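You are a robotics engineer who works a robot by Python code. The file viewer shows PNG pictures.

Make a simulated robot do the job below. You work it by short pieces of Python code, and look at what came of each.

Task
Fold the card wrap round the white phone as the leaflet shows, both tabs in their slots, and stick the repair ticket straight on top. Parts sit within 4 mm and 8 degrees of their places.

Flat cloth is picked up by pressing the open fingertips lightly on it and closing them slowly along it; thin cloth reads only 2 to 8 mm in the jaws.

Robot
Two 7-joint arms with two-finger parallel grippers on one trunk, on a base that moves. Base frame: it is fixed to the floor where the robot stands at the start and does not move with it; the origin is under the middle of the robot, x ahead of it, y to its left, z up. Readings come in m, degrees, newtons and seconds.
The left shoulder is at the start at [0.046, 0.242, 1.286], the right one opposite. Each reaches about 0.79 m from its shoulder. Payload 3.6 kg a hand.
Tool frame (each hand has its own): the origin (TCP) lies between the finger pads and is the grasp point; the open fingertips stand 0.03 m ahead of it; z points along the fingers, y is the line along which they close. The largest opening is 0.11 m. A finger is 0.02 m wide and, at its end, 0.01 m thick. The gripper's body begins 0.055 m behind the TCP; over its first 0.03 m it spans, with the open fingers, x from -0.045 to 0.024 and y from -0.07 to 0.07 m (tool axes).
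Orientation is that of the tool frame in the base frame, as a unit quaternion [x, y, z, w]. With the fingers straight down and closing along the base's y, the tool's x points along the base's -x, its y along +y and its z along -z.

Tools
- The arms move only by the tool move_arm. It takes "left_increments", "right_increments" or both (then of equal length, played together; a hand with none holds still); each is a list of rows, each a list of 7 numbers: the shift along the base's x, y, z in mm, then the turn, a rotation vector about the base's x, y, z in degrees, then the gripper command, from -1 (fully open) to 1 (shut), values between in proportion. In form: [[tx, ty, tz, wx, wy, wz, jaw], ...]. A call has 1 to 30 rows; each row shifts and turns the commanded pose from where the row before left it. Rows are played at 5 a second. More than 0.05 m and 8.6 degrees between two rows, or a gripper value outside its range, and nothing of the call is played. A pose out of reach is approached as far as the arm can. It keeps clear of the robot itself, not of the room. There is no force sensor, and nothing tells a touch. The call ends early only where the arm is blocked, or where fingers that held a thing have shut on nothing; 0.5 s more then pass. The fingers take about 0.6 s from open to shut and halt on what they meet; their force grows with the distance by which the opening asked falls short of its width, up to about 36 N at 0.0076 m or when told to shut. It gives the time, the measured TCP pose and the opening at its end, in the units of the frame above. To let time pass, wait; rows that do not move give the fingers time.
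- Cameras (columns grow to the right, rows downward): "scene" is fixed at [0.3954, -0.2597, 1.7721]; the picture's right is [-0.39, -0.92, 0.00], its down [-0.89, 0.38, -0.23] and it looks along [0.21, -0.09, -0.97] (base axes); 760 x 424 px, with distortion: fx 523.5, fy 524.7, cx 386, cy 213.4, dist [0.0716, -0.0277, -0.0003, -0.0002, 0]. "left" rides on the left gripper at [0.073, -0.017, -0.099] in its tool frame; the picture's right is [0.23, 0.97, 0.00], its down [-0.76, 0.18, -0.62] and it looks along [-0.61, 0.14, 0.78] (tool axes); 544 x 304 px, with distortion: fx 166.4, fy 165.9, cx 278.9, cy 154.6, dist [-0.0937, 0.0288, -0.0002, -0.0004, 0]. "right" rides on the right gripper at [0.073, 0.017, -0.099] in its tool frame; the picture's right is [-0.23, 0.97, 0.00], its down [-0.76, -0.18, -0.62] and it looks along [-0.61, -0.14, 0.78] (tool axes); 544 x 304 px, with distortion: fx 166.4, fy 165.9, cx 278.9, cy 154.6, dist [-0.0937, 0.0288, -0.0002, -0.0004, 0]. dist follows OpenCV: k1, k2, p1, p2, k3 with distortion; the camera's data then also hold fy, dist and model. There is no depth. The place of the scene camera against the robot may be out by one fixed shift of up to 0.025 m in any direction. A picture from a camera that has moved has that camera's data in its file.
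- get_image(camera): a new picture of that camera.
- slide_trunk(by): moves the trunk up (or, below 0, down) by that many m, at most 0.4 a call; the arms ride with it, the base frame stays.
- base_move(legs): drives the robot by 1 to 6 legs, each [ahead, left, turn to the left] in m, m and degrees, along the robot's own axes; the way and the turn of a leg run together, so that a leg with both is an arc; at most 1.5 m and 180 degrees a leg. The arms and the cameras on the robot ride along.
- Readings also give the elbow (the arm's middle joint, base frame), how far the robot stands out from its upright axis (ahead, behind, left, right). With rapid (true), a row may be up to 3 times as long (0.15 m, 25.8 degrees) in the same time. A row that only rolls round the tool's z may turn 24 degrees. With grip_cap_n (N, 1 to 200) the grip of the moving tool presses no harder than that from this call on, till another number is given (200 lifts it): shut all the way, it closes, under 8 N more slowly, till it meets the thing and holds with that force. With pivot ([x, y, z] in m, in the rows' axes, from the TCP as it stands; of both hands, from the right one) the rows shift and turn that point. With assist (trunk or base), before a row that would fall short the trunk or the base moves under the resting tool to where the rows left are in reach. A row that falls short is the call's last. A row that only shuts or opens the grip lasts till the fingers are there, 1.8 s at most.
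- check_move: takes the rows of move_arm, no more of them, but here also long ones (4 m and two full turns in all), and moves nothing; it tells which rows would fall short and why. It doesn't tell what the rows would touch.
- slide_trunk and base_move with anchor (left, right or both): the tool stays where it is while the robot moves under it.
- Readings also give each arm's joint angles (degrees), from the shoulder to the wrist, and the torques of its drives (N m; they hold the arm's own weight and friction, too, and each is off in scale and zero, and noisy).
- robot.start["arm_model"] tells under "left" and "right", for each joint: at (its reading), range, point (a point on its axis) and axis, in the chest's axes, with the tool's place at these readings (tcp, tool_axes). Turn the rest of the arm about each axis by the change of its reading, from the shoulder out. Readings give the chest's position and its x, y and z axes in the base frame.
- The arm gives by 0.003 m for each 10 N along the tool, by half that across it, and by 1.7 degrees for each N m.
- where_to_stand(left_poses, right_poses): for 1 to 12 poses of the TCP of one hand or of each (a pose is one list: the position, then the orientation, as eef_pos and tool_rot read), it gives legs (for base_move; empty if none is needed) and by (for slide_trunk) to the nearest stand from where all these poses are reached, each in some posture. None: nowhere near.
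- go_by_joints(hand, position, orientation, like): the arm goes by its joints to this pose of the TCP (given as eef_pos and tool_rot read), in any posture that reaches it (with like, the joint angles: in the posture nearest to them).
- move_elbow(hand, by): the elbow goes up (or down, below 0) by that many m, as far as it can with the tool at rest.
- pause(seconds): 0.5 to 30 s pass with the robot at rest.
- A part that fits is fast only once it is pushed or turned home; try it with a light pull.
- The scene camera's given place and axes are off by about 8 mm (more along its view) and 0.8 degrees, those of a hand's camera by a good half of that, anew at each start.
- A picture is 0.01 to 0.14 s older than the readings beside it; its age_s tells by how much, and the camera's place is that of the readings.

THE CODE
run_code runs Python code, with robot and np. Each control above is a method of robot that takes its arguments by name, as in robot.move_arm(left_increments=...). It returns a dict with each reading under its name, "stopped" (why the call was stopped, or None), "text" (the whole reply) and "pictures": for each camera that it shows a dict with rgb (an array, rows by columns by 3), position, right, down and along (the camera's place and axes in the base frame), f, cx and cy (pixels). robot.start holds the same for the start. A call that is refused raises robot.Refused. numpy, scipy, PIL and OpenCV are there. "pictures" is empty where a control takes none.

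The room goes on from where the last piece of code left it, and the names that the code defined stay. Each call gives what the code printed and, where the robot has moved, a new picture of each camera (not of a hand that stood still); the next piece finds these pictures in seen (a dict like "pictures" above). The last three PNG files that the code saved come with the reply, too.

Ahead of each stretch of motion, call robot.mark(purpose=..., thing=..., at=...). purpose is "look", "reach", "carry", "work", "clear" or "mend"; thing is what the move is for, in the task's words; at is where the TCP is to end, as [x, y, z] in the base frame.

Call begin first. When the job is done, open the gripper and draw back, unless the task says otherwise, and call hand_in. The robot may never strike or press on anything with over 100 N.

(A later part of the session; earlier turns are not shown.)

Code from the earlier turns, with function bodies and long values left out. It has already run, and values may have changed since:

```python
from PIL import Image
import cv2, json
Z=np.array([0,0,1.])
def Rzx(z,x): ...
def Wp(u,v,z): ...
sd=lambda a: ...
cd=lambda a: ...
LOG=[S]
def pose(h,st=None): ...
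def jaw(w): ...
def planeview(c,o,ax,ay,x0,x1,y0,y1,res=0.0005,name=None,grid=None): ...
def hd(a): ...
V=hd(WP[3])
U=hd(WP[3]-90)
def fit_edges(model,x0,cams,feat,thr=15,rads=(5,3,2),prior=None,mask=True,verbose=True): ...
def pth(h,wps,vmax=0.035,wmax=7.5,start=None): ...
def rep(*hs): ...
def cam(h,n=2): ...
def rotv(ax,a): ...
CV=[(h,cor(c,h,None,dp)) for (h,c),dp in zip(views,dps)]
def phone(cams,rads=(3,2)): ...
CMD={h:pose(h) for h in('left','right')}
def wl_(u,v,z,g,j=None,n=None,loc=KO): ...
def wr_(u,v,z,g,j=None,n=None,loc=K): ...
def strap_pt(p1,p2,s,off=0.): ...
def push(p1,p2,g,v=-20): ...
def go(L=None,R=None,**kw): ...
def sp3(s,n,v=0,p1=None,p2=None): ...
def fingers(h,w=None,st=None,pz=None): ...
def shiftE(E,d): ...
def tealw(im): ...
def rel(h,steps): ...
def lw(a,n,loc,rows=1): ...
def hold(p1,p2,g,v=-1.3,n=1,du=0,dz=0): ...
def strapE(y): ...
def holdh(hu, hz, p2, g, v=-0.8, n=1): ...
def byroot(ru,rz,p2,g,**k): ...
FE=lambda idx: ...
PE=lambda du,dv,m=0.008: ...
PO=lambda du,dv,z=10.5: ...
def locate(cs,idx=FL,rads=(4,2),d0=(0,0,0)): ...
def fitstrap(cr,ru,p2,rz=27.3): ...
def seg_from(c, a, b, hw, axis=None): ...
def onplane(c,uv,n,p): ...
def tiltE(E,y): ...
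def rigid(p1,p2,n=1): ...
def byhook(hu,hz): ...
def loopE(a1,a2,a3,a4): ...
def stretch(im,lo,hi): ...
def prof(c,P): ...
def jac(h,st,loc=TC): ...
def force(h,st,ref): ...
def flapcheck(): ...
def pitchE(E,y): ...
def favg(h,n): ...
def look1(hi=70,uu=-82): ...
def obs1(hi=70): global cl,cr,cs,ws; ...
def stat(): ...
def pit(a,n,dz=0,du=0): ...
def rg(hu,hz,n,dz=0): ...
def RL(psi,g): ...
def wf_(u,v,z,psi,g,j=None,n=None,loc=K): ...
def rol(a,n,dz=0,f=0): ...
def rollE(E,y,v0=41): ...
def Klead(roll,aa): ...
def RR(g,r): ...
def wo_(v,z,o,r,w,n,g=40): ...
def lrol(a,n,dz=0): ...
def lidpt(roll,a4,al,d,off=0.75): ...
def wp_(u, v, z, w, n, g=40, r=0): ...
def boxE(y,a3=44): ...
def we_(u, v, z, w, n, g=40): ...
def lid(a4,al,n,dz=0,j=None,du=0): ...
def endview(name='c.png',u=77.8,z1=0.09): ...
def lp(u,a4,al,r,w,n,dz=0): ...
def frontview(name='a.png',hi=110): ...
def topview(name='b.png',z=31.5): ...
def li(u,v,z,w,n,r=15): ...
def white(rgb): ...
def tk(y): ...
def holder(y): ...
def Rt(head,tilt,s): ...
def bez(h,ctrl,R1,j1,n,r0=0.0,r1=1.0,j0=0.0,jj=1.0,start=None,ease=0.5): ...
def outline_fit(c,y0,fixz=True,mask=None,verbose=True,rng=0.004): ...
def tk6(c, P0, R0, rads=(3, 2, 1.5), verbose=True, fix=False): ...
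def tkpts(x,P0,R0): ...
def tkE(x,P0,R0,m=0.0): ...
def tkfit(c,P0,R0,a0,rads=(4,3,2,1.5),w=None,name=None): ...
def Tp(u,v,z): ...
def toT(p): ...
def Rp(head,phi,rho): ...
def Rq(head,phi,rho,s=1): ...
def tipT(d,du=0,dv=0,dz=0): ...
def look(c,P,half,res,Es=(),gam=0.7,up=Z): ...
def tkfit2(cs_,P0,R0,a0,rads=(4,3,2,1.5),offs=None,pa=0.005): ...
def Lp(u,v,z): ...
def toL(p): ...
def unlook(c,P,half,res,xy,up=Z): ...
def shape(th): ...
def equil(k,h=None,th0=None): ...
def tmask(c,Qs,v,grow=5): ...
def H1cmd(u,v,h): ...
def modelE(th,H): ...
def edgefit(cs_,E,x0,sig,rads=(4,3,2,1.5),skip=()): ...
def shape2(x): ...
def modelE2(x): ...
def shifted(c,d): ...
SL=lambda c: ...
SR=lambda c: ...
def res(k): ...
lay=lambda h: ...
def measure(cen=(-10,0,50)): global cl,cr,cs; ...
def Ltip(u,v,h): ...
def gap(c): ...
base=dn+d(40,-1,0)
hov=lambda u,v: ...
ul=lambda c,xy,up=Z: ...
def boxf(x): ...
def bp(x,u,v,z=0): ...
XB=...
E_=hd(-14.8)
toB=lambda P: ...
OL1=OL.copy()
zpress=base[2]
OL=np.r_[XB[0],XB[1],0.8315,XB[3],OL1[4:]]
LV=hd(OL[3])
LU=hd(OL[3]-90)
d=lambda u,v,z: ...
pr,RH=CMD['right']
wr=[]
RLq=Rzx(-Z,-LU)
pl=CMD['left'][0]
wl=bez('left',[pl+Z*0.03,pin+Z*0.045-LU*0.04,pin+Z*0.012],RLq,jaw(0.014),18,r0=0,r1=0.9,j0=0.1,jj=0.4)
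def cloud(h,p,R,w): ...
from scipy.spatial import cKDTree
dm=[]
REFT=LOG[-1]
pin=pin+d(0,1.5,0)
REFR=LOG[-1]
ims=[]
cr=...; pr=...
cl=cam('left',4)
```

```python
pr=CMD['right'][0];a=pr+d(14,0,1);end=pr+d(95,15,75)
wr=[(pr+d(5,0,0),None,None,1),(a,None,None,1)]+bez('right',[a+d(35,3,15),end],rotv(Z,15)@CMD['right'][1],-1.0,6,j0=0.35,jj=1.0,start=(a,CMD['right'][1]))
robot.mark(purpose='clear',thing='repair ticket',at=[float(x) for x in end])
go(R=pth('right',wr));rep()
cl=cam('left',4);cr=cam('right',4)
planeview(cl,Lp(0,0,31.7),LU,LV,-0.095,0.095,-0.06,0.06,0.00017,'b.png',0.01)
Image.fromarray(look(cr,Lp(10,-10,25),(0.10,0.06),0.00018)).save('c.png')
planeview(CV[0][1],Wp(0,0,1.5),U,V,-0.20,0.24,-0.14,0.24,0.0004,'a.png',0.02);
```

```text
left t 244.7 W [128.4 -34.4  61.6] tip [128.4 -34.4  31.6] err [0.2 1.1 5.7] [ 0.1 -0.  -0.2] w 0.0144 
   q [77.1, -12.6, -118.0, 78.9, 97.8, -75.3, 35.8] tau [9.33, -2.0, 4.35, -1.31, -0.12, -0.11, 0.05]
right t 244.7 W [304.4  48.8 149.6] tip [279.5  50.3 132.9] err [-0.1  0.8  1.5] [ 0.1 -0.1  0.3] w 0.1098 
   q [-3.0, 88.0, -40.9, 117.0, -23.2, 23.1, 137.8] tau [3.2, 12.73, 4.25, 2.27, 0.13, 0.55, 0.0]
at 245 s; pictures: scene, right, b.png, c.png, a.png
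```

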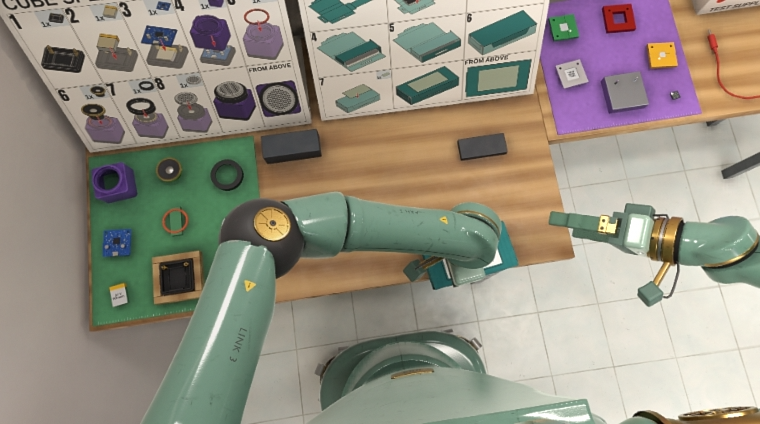

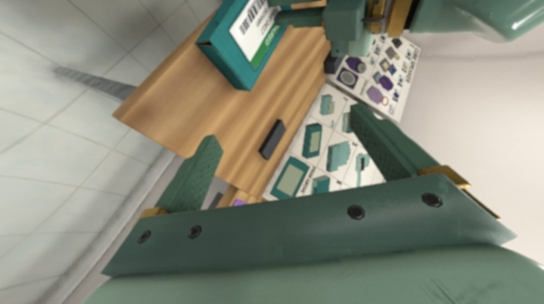

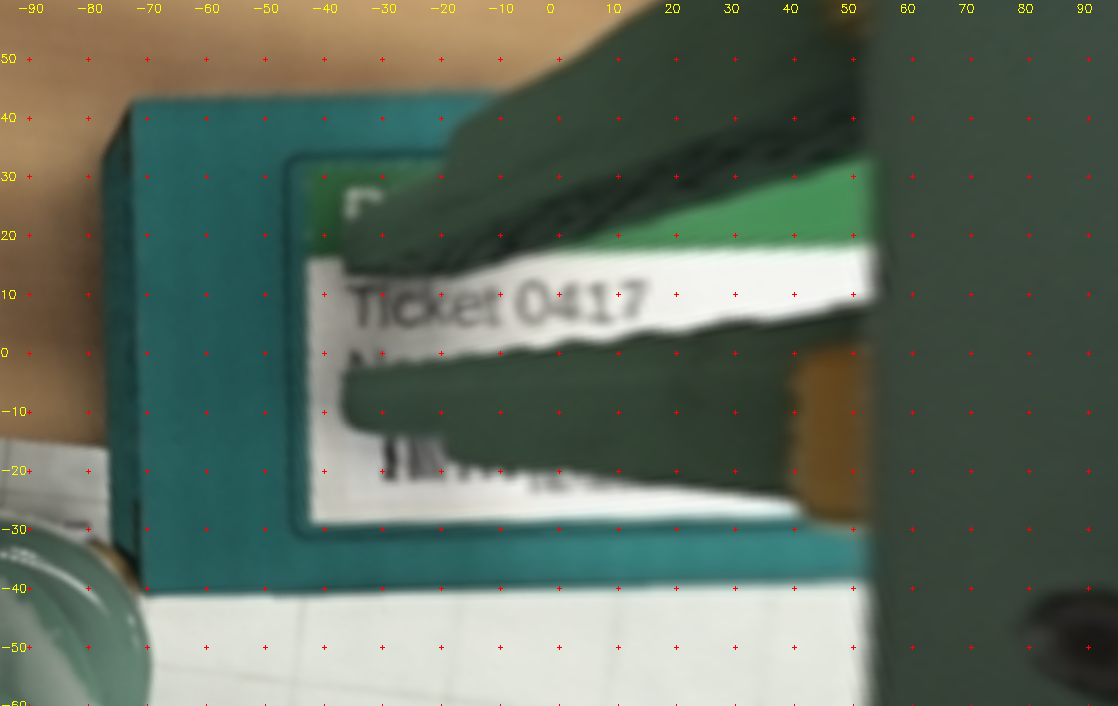

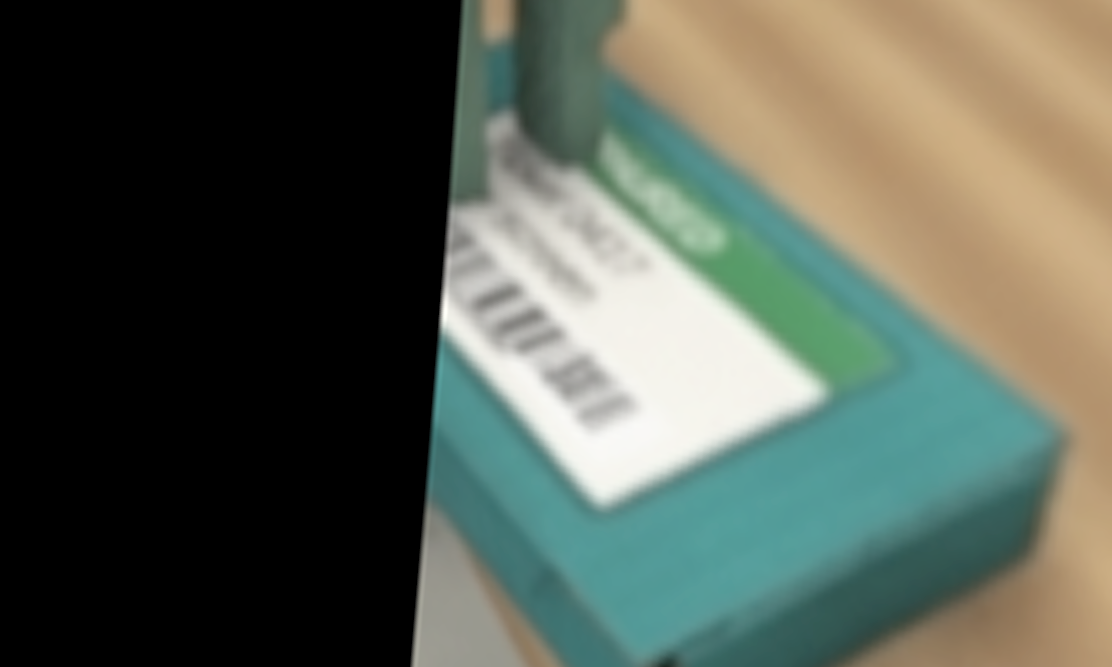

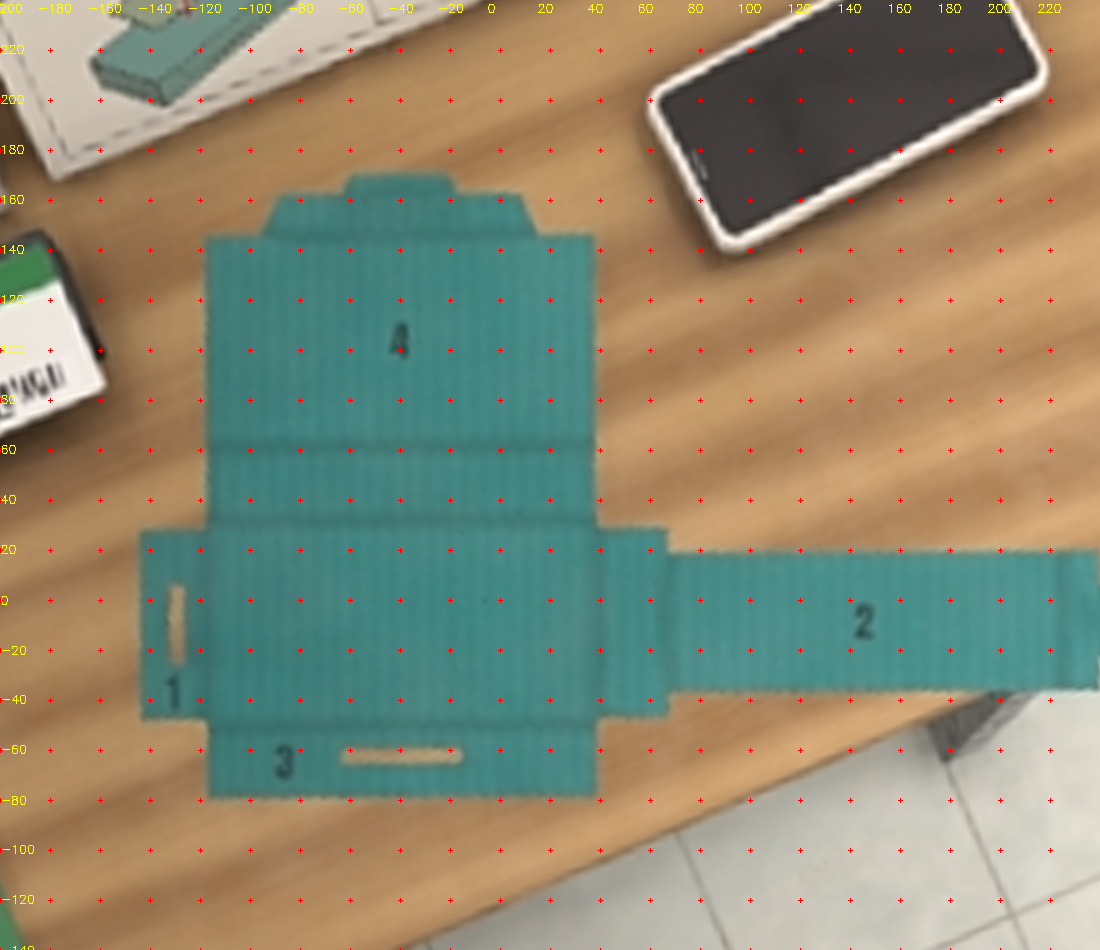

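```python
pl=CMD['left'][0];ctr=pl+d(34,-2.7,0)
def dab(u_from,u_to,w,v_from=None):
    a=ctr+d(u_from,0.016*u_from if v_from is None else v_from,0);b=ctr+d(u_to,0.016*u_to,0)
    return [(a+Z*0.010,None,None,1),((a+b)/2+Z*0.014,None,jaw(w),1),(b+Z*0.012,None,None,1),(b+Z*0.005,None,None,1),(b,None,None,1),(b,None,None,1)]
robot.mark(purpose='work',thing='repair ticket',at=[float(x) for x in ctr+d(39,0,0)])
go(L=pth('left',dab(-34,-12,0.014,2.7)+dab(-12,14,0.014)+dab(14,39,0.014)));rep('left')
cl=cam('left',4);cr=cam('right',4)
planeview(cl,Lp(0,0,33.2),LU,LV,-0.095,0.095,-0.06,0.06,0.00017,'b.png',0.01)
Image.fromarray(look(cr,Lp(30,-10,25),(0.08,0.06),0.00018)).save('c.png')
```

```text
left t 248.4 W [190.9   0.5  61.6] tip [190.9   0.5  31.6] err [-1.1  0.7  5.7] [-0.  -0.  -0.2] w 0.0144 
   q [63.4, -23.5, -103.5, 56.1, 92.5, -89.1, 28.4] tau [8.38, -4.75, 4.12, 0.71, -0.03, -0.01, 0.05]
at 248 s; pictures: scene, left, b.png, c.png
```

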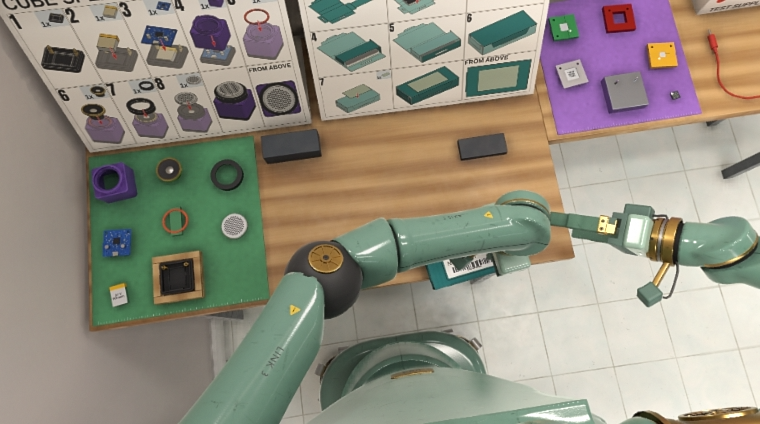

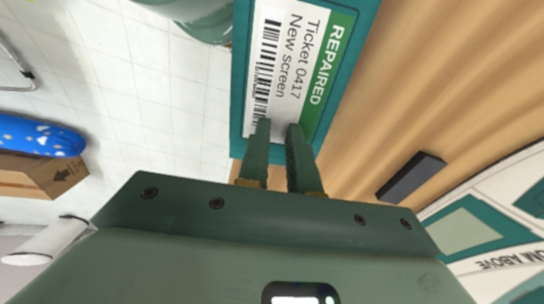

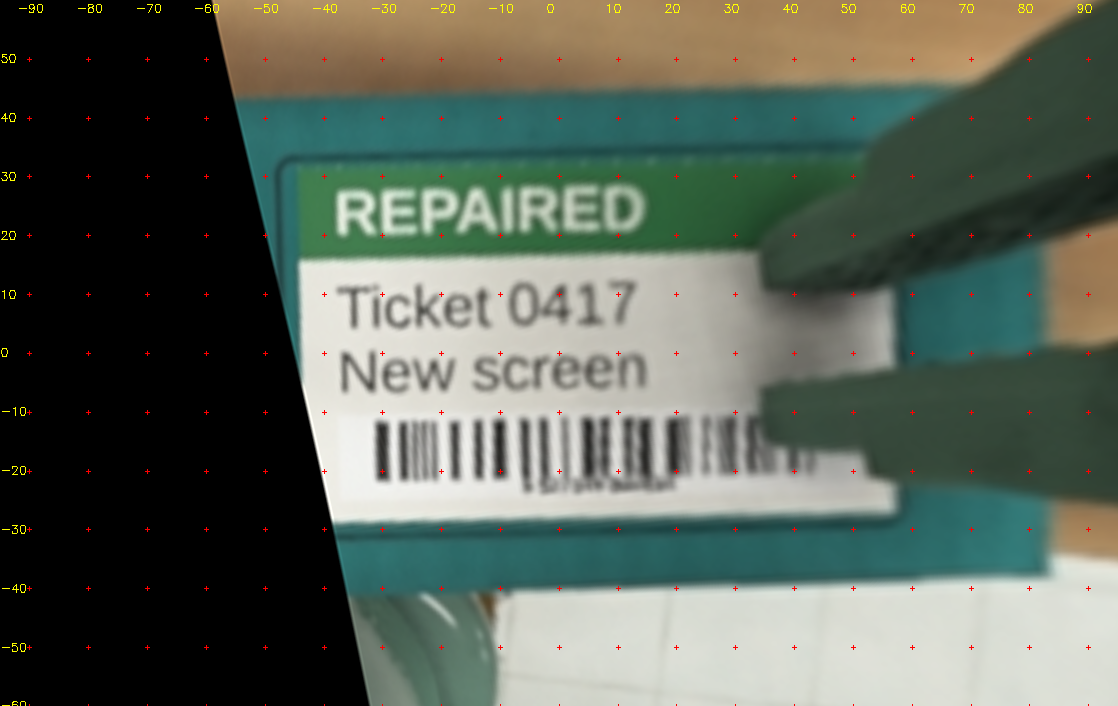

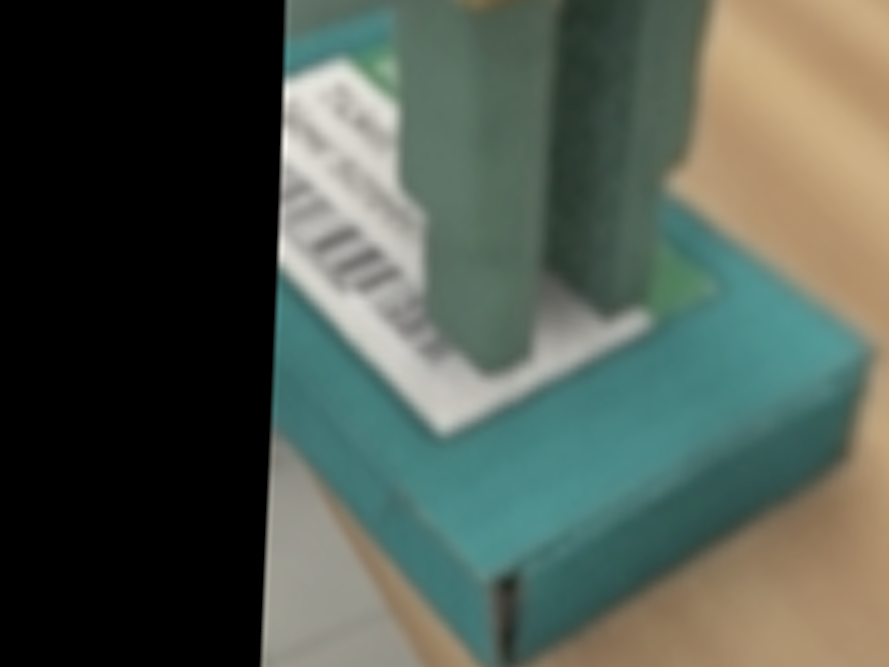

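```python
robot.mark(purpose='work',thing='repair ticket',at=[float(x) for x in ctr+d(-34,0,0)])
go(L=pth('left',dab(39,35,0.034)+dab(35,0,0.034)+dab(0,-34,0.034)));rep('left')
a=CMD['left'][0];RG=rotv(Z,1.1)@CMD['left'][1];gp=ctr+d(-10,-0.4,0)
robot.mark(purpose='reach',thing='card wrap',at=[float(x) for x in gp-Z*0.016])
go(L=pth('left',[(a+Z*0.010,None,None,1),(a+d(6,0,14),None,jaw(0.055),1),(gp+d(-6,0,14),RG,jaw(0.085),1),(gp+Z*0.010,None,jaw(0.104),1)]));rep('left')
cl=cam('left',4);cr=cam('right',4)
y=outline_fit(cl,np.r_[Lp(5.5,2,32.5),OL[3]+1,OL[4:]],False,cl['mask'],rng=0.0025);print(toL(y[:3]).round(1),toL(pose('left')[0]).round(1))
planeview(cl,Lp(0,0,32.5),LU,LV,-0.095,0.095,-0.07,0.07,0.00017,'b.png',0.01)
Image.fromarray(look(cr,Lp(30,-10,25),(0.08,0.06),0.00018)).save('c.png')
```

```text
left t 252.2 W [128.7 -37.   61.3] tip [128.6 -36.8  31.3] err [-1.1  1.3  5.4] [ 0.3  0.2 -0.2] w 0.034 
   q [66.0, -8.3, -105.2, 79.6, 90.1, -90.4, 37.7] tau [9.15, -2.96, 3.95, -0.1, -0.18, -0.16, 0.09]
left t 253.3 W [149.5 -25.3  67.8] tip [149.5 -25.3  37.8] err [-0.9  0.7  1.9] [-0.  -0.1 -0. ] w 0.1035 
   q [65.9, -12.4, -104.0, 74.2, 91.7, -91.0, 37.3] tau [11.71, -4.57, 6.52, 1.5, -0.07, -0.38, 0.12]
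[25 25 15 15] 0.31 [159.22 -16.48  31.85] -6.78 [105.   64.6]
[ 6.4  2.1 31.9] [-6.4 -0.5 67.8]
at 253 s; pictures: scene, left, b.png, c.png
```

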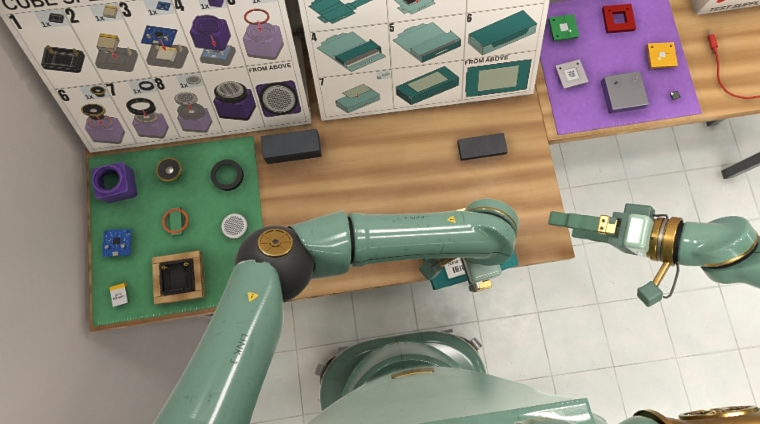

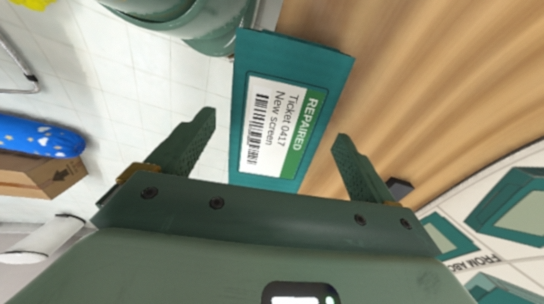

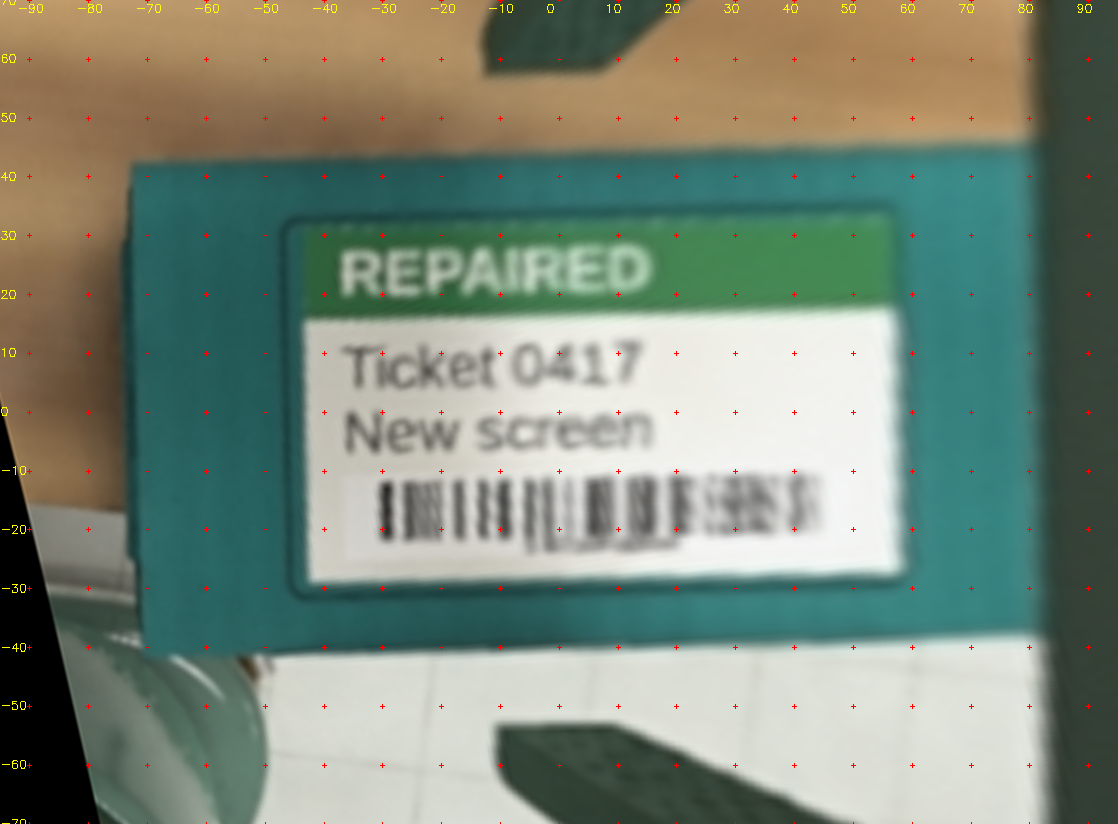

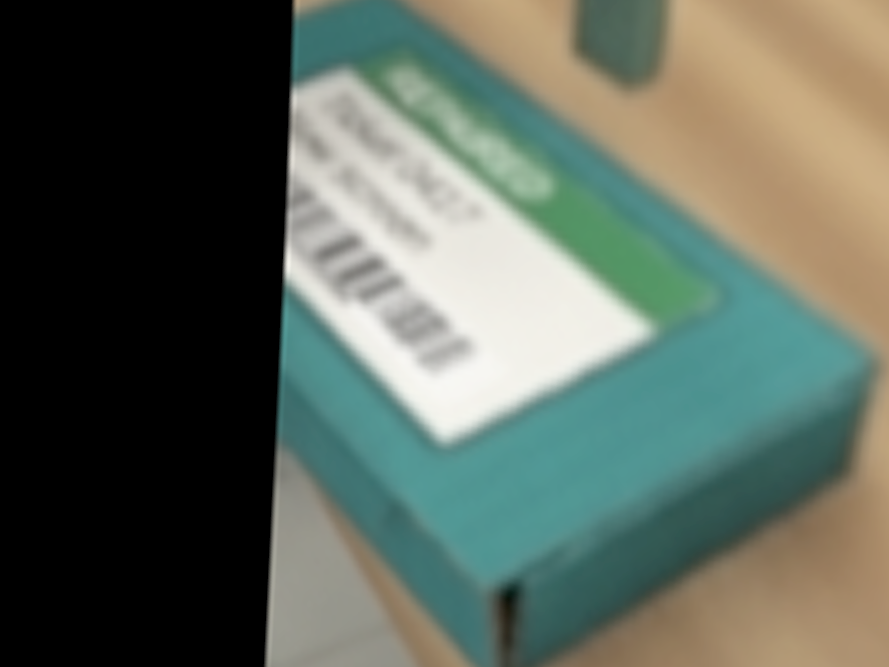

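```python
pl=CMD['left'][0];RG=rotv(Z,0.2)@CMD['left'][1];g=pl+d(6,0.5,-26)
robot.mark(purpose='mend',thing='card wrap',at=[float(x) for x in g])
go(L=pth('left',[(g,RG,None,3),(g,None,1.0,1)]),grip_cap_n=10);rep('left')
assert 0.080<LOG[-1]['left_grip_width']<0.088
cl=cam('left',3);y=outline_fit(cl,y,False,cl['mask'],rng=0.0025);REFT=LOG[-1]
dl=-38.4-y[3];tgt=Wp(-39.5,-11,0)+rotv(Z,dl)@np.r_[(g-y[:3])[:2],0];tgt[2]=g[2]
robot.mark(purpose='mend',thing='card wrap',at=[float(x) for x in tgt])
go(L=pth('left',bez('left',[(g+tgt)/2+E_*0.03,tgt],rotv(Z,dl)@RG,None,14,r0=0.1,r1=1.0,ease=0.85)));rep('left')
cl=cam('left',4);cr=cam('right',4)
y=outline_fit(cl,np.r_[Wp(-39.5,-11,31.9),-38.4,OL[4:]],False,cl['mask'],rng=0.003)
planeview(cl,y[:3],hd(y[3]-90),hd(y[3]),-0.095,0.095,-0.07,0.07,0.00017,'b.png',0.01);
```

```text
left t 255.7 W [153.4 -20.3  42. ] tip [153.4 -20.4  12. ] err [-1.9  2.2  2.1] [-0.1  0.  -0.2] w 0.0858 
   q [62.5, -14.4, -104.8, 68.0, 88.8, -88.0, 33.3] tau [10.99, -5.23, 5.94, 1.94, 0.02, -0.3, 0.06]
[22 14 15] 0.73 [159.11 -16.51  29.89] -7.01 [105.   64.6]
left t 258.9 W [-46.4 -13.3  41.5] tip [-46.2 -13.1  11.5] err [-0.5  0.9  1.6] [ 0.2 -0.4  0. ] w 0.0857 
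   q [67.7, 15.1, -102.1, 84.1, 88.8, -82.5, -14.1] tau [13.67, 0.46, 5.7, 0.48, -0.45, -0.69, 0.04]
[21 14 15] 0.72 [-37.63 -11.1   30.5 ] -38.29 [105.   64.6]
at 259 s; pictures: scene, left, b.png
```

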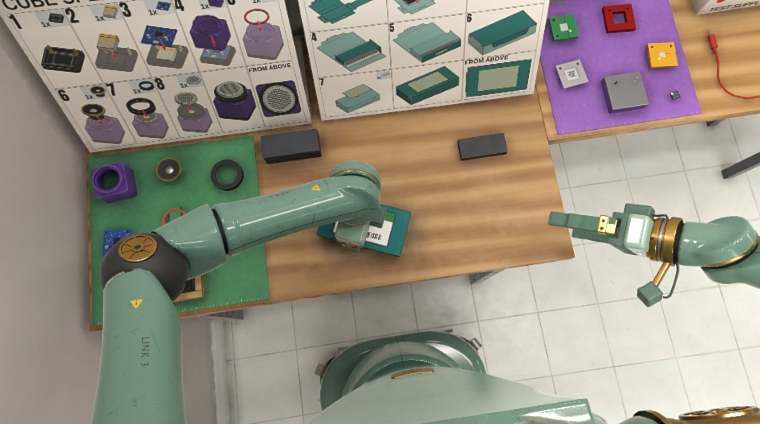

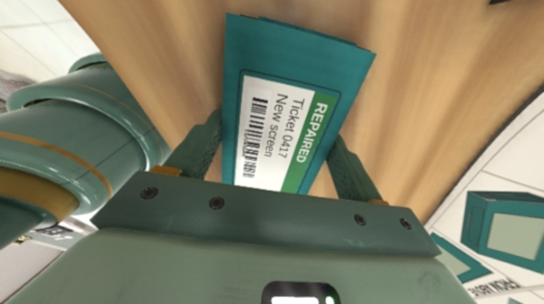

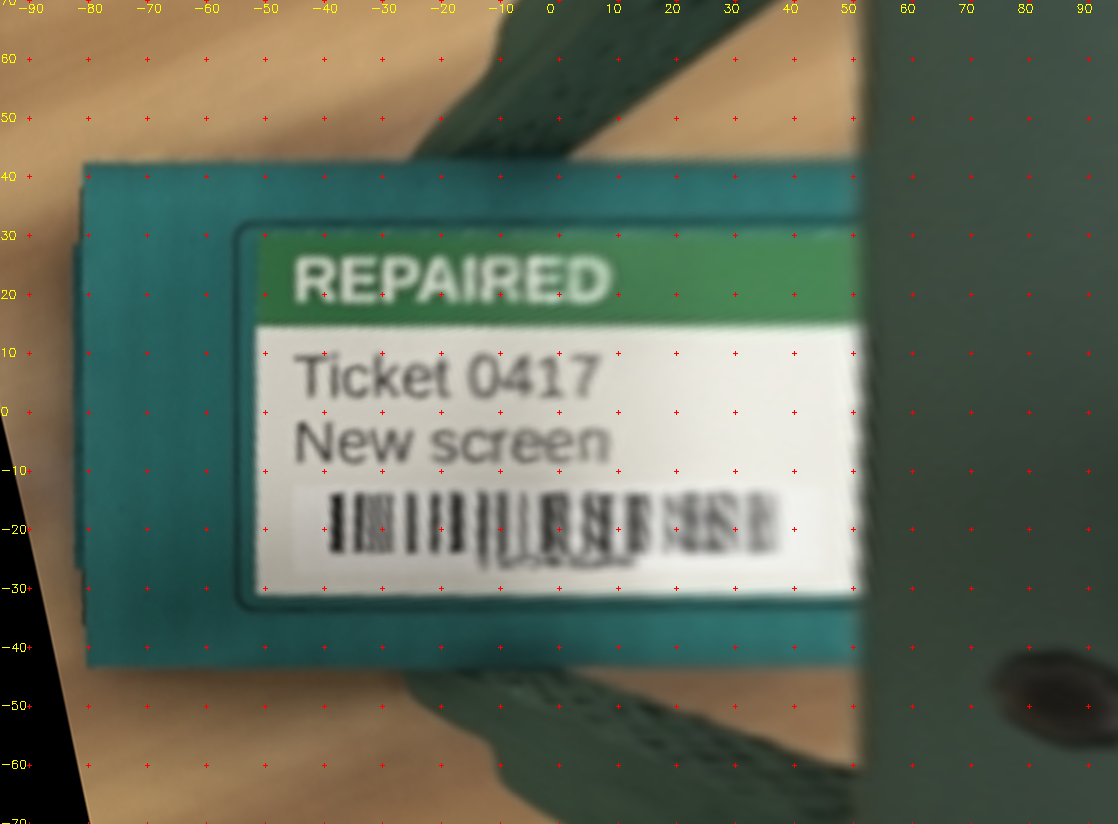

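```python
OL=np.r_[Wp(-38.5,-11.5,31.5),-38.3,OL[4:]];LV=hd(OL[3]);LU=hd(OL[3]-90)
pl,R0=CMD['left'];R1=rotv(Z,28)@Rzx(LU*sd(25)-Z*cd(25),-LU);end=Lp(-125,-80,90)-R1[:,2]*0.03;a=pl+Z*0.028
wl=[(pl,None,-1.0,1),(pl+Z*0.010,None,None,1),(a,None,None,1)]+bez('left',[a+Z*0.045,end],R1,None,8,start=(a,R0),ease=0.3)
robot.mark(purpose='clear',thing='card wrap',at=[float(x) for x in end])
go(L=pth('left',wl),grip_cap_n=200);rep()
cs=cam('scene',6);cl=cam('left',8);cr=cam('right',4)
OL=outline_fit(cs,OL,None,rng=0.0025);LV=hd(OL[3]);LU=hd(OL[3]-90)
planeview(cs,OL[:3],LU,LV,-0.095,0.095,-0.06,0.06,0.00017,'a.png',0.01)
Image.fromarray(look(cl,Lp(-15,-10,15),(0.09,0.06),0.00014,gam=0.55)).save('b.png')
```

```text
left t 261.8 W [-175.6  -98.1  118.4] tip [-164.4  -92.1   91.2] err [-1.3 -0.   1.2] [-0.1 -0.1  0. ] w 0.0 
   q [63.4, 57.7, -89.4, 111.5, 95.8, -60.3, -19.4] tau [10.82, 3.16, 7.1, 0.97, 0.17, -0.19, 0.04]
right t 261.8 W [303.9  47.  149.4] tip [279.   48.5 132.8] err [-0.6 -1.   1.3] [ 0.1 -0.1  0.2] w 0.1098 
   q [-3.1, 87.8, -40.8, 116.9, -23.1, 23.1, 137.6] tau [3.44, 13.96, 4.02, 2.65, 0.05, 0.44, 0.07]
[25 20 15 14] 0.45 [-39.3 -12.7  31.5] -38.03 [105.   64.6]
at 262 s; pictures: scene, left, a.png, b.png
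```

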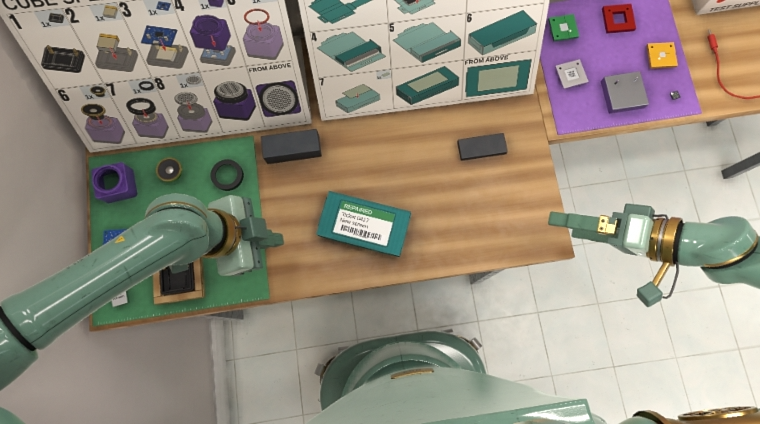

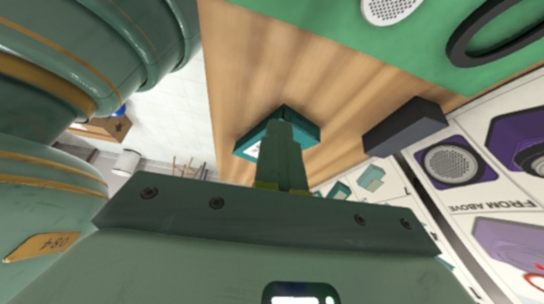

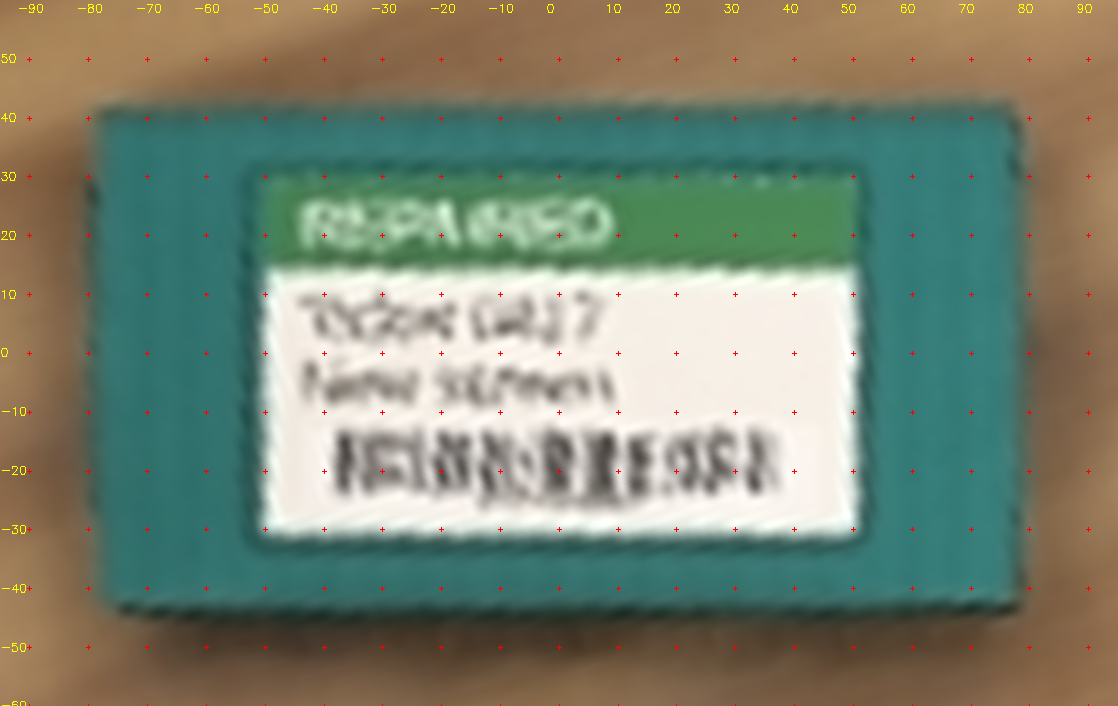

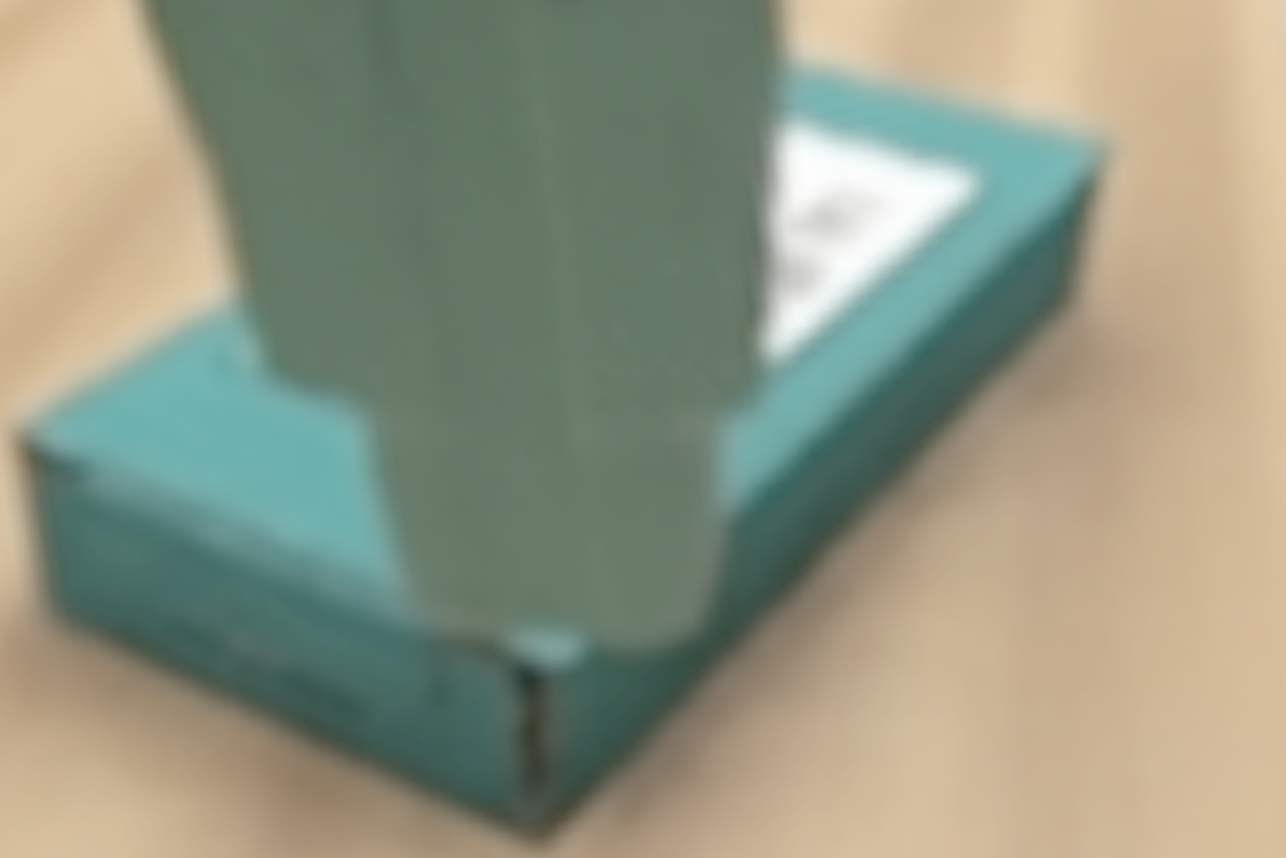

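```python
robot.mark(purpose='clear',thing='card wrap',at=[float(x) for x in CMD['left'][0]])
go(L=pth('left',[(None,None,-1.0,1)]));rep()
cs=cam('scene',6);cl=cam('left',10);cr=cam('right',4)
P_,R_=tk6(cl,Lp(0,0,32),np.c_[LU,LV,Z],rads=(2,1.5),fix=True,verbose=False)
yw=fit_edges(lambda y:tk(np.r_[y[0],y[1],0.8318,y[2],0.0503,0.0148]),np.r_[OL[0],OL[1],OL[3]],[('scene',cs)],white,thr=15,rads=(2,1.5));print('ticket vs outline',toL(np.r_[yw[:2],0.8318]).round(1),(yw[2]-OL[3]).round(2))
Image.fromarray(look(cl,Lp(-15,-10,15),(0.09,0.06),0.00014,gam=0.6)).save('b.png')
def st_(im):
    g=im.astype(np.float32);return (255*np.clip(g/110.,0,1)**0.9).astype(np.uint8)
a=planeview(cl,Lp(-81,0,0),-LV,Z,-0.085,0.085,-0.008,0.042,0.00015,None);b=planeview(cl,Lp(0,-42,0),LU,Z,-0.085,0.085,-0.008,0.042,0.00015,None)
Image.fromarray(np.vstack([st_(a),st_(b)])).save('c.png')
Image.fromarray(cv2.resize(np.vstack([CV[0][1]['rgb'],cs['rgb']]),None,fx=1.6,fy=1.6,interpolation=cv2.INTER_CUBIC)).save('a.png')
```

```text
left t 262.8 W [-175.7  -97.6  118. ] tip [-164.4  -91.6   90.8] err [-1.3  0.5  0.8] [-0.1 -0.2  0. ] w 0.1097 
   q [63.4, 57.6, -89.3, 111.3, 96.0, -60.4, -19.6] tau [10.43, 2.93, 7.29, 1.16, 0.1, -0.11, 0.0]
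right t 262.8 W [303.9  47.3 149.3] tip [279.   48.8 132.6] err [-0.5 -0.7  1.2] [ 0.2 -0.2  0.2] w 0.1098 
   q [-3.1, 87.8, -40.8, 116.9, -23.1, 23.0, 137.6] tau [3.33, 13.18, 4.1, 2.54, 0.1, 0.52, 0.05]
[(44, 0.1)]
ticket vs outline [ 0.2 -0.7 31.8] -0.09
at 263 s; pictures: scene, left, b.png, c.png, a.png
```

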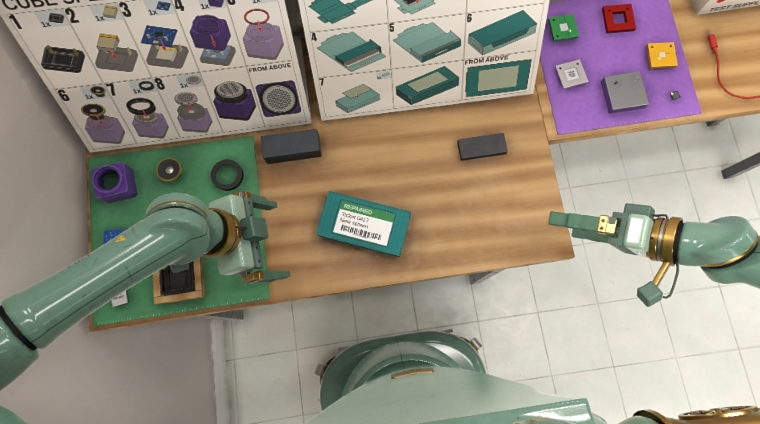

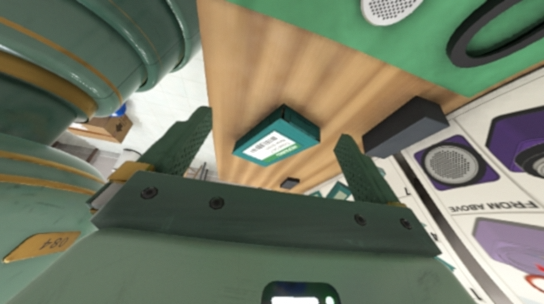

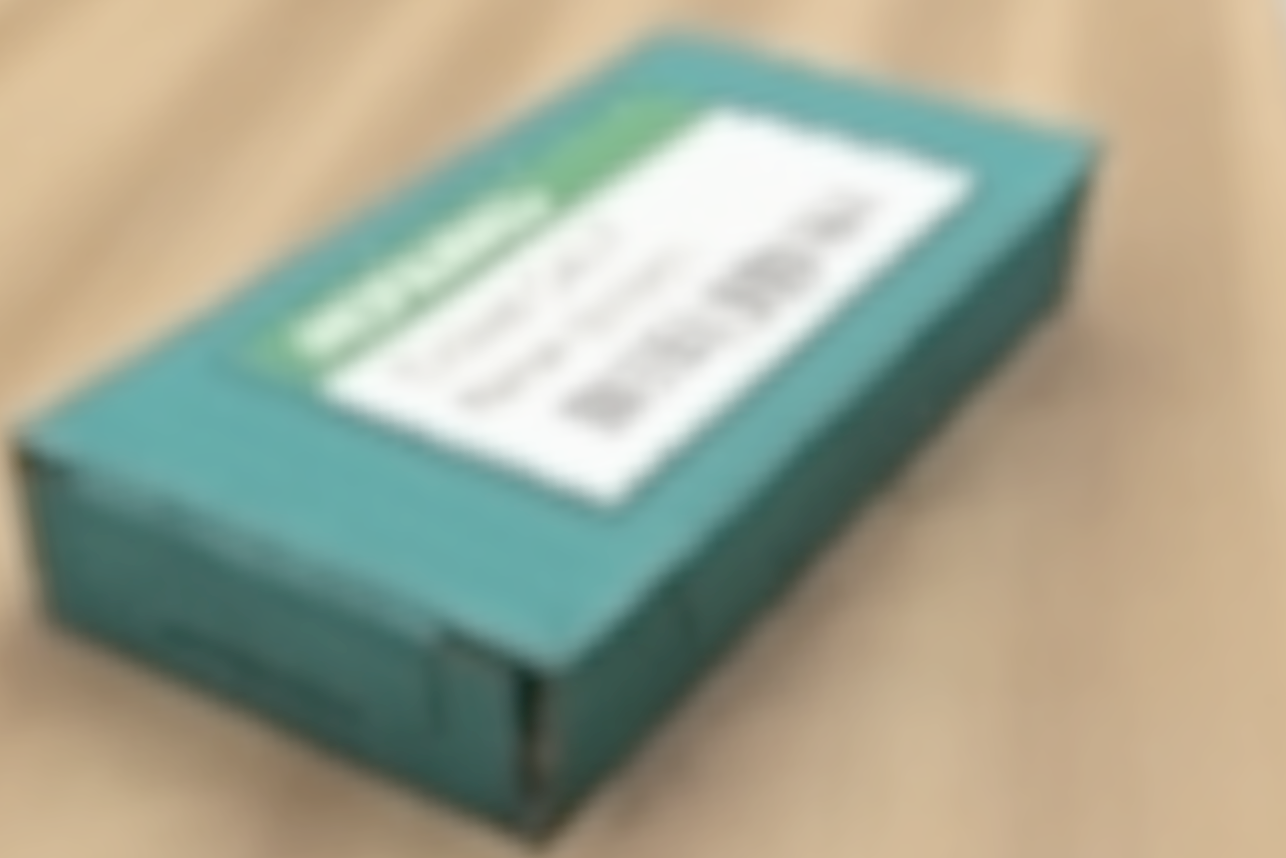

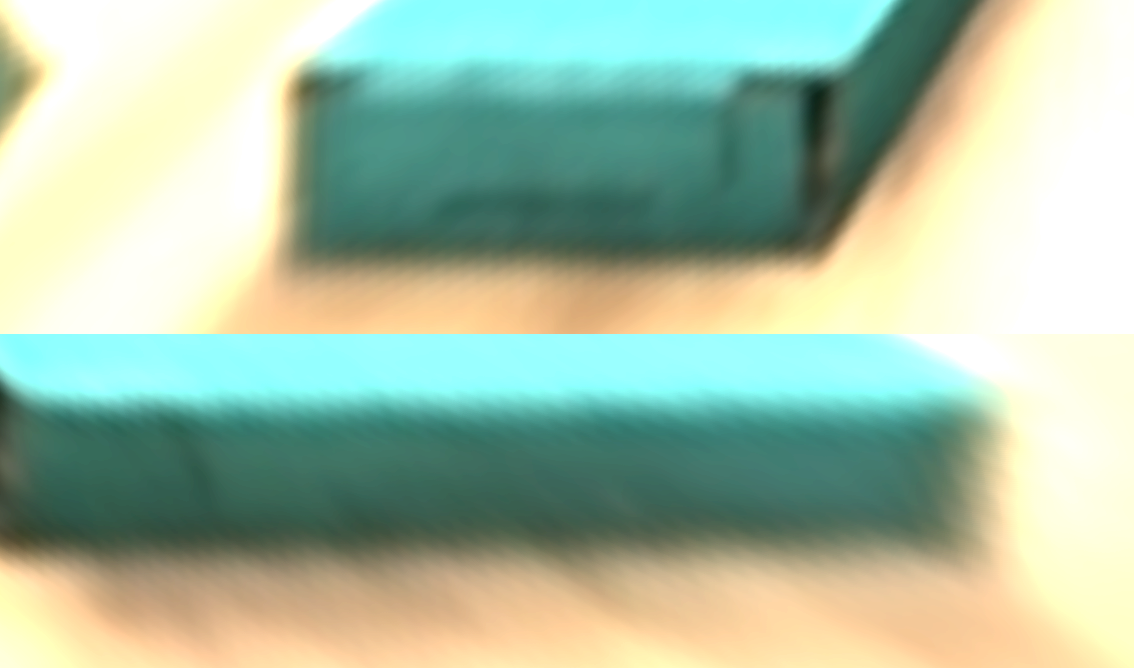

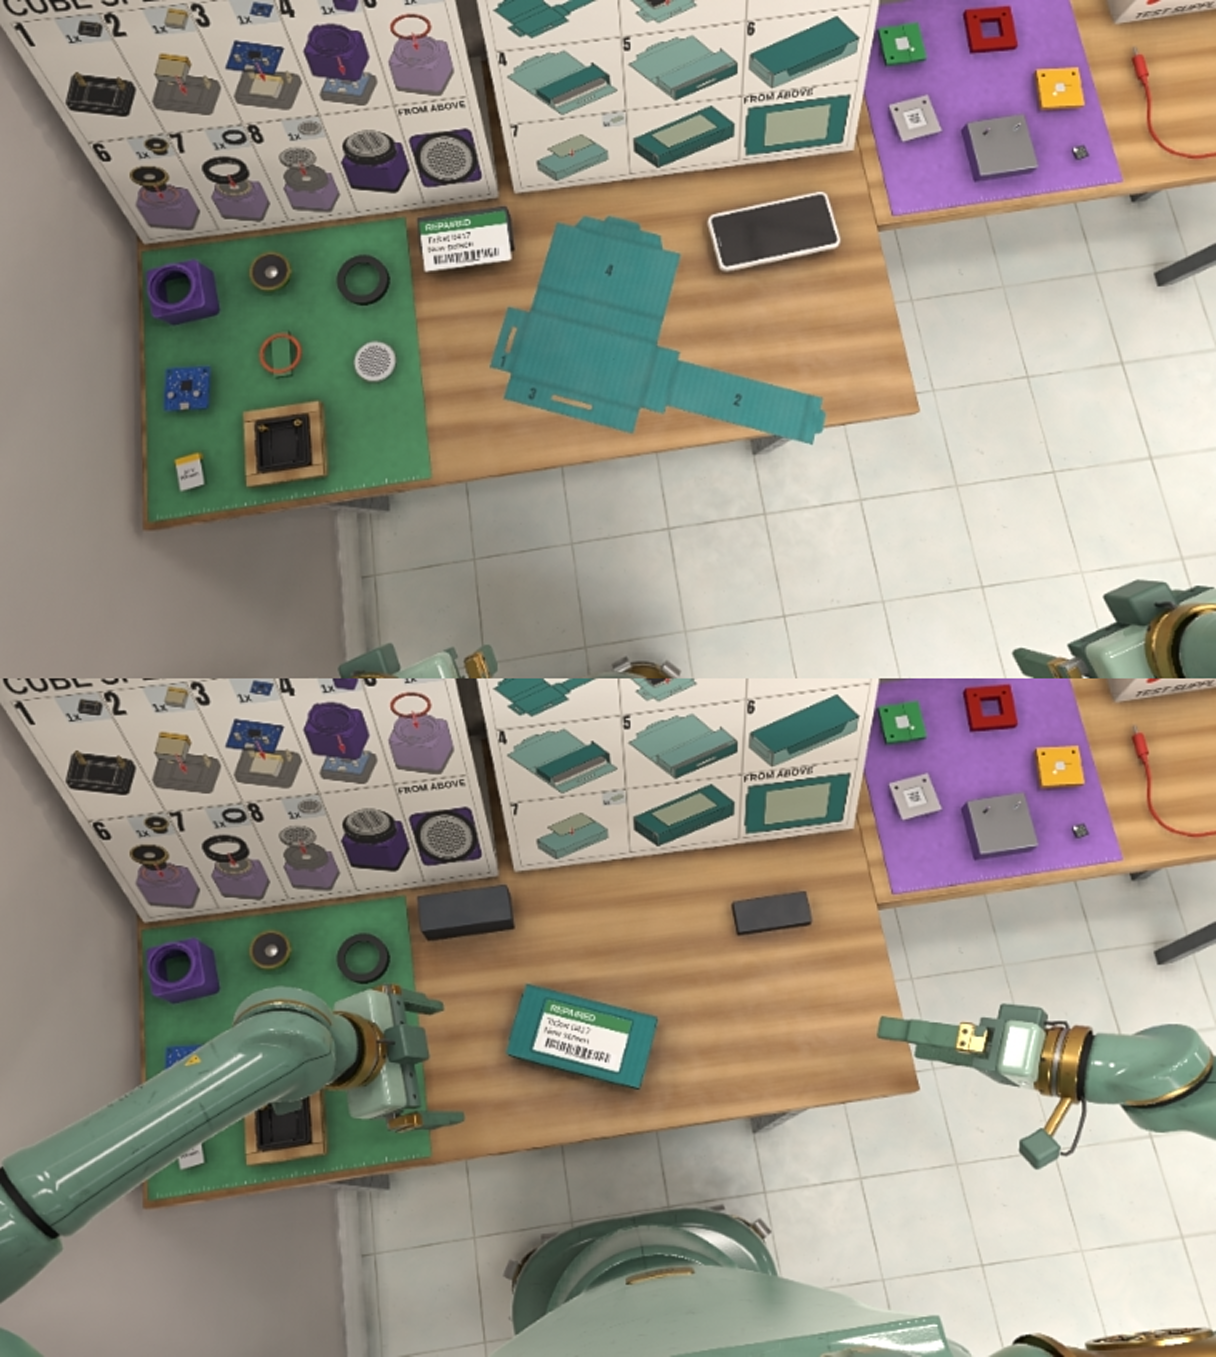

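Request:
hand_in()

```text
Handed in.
```

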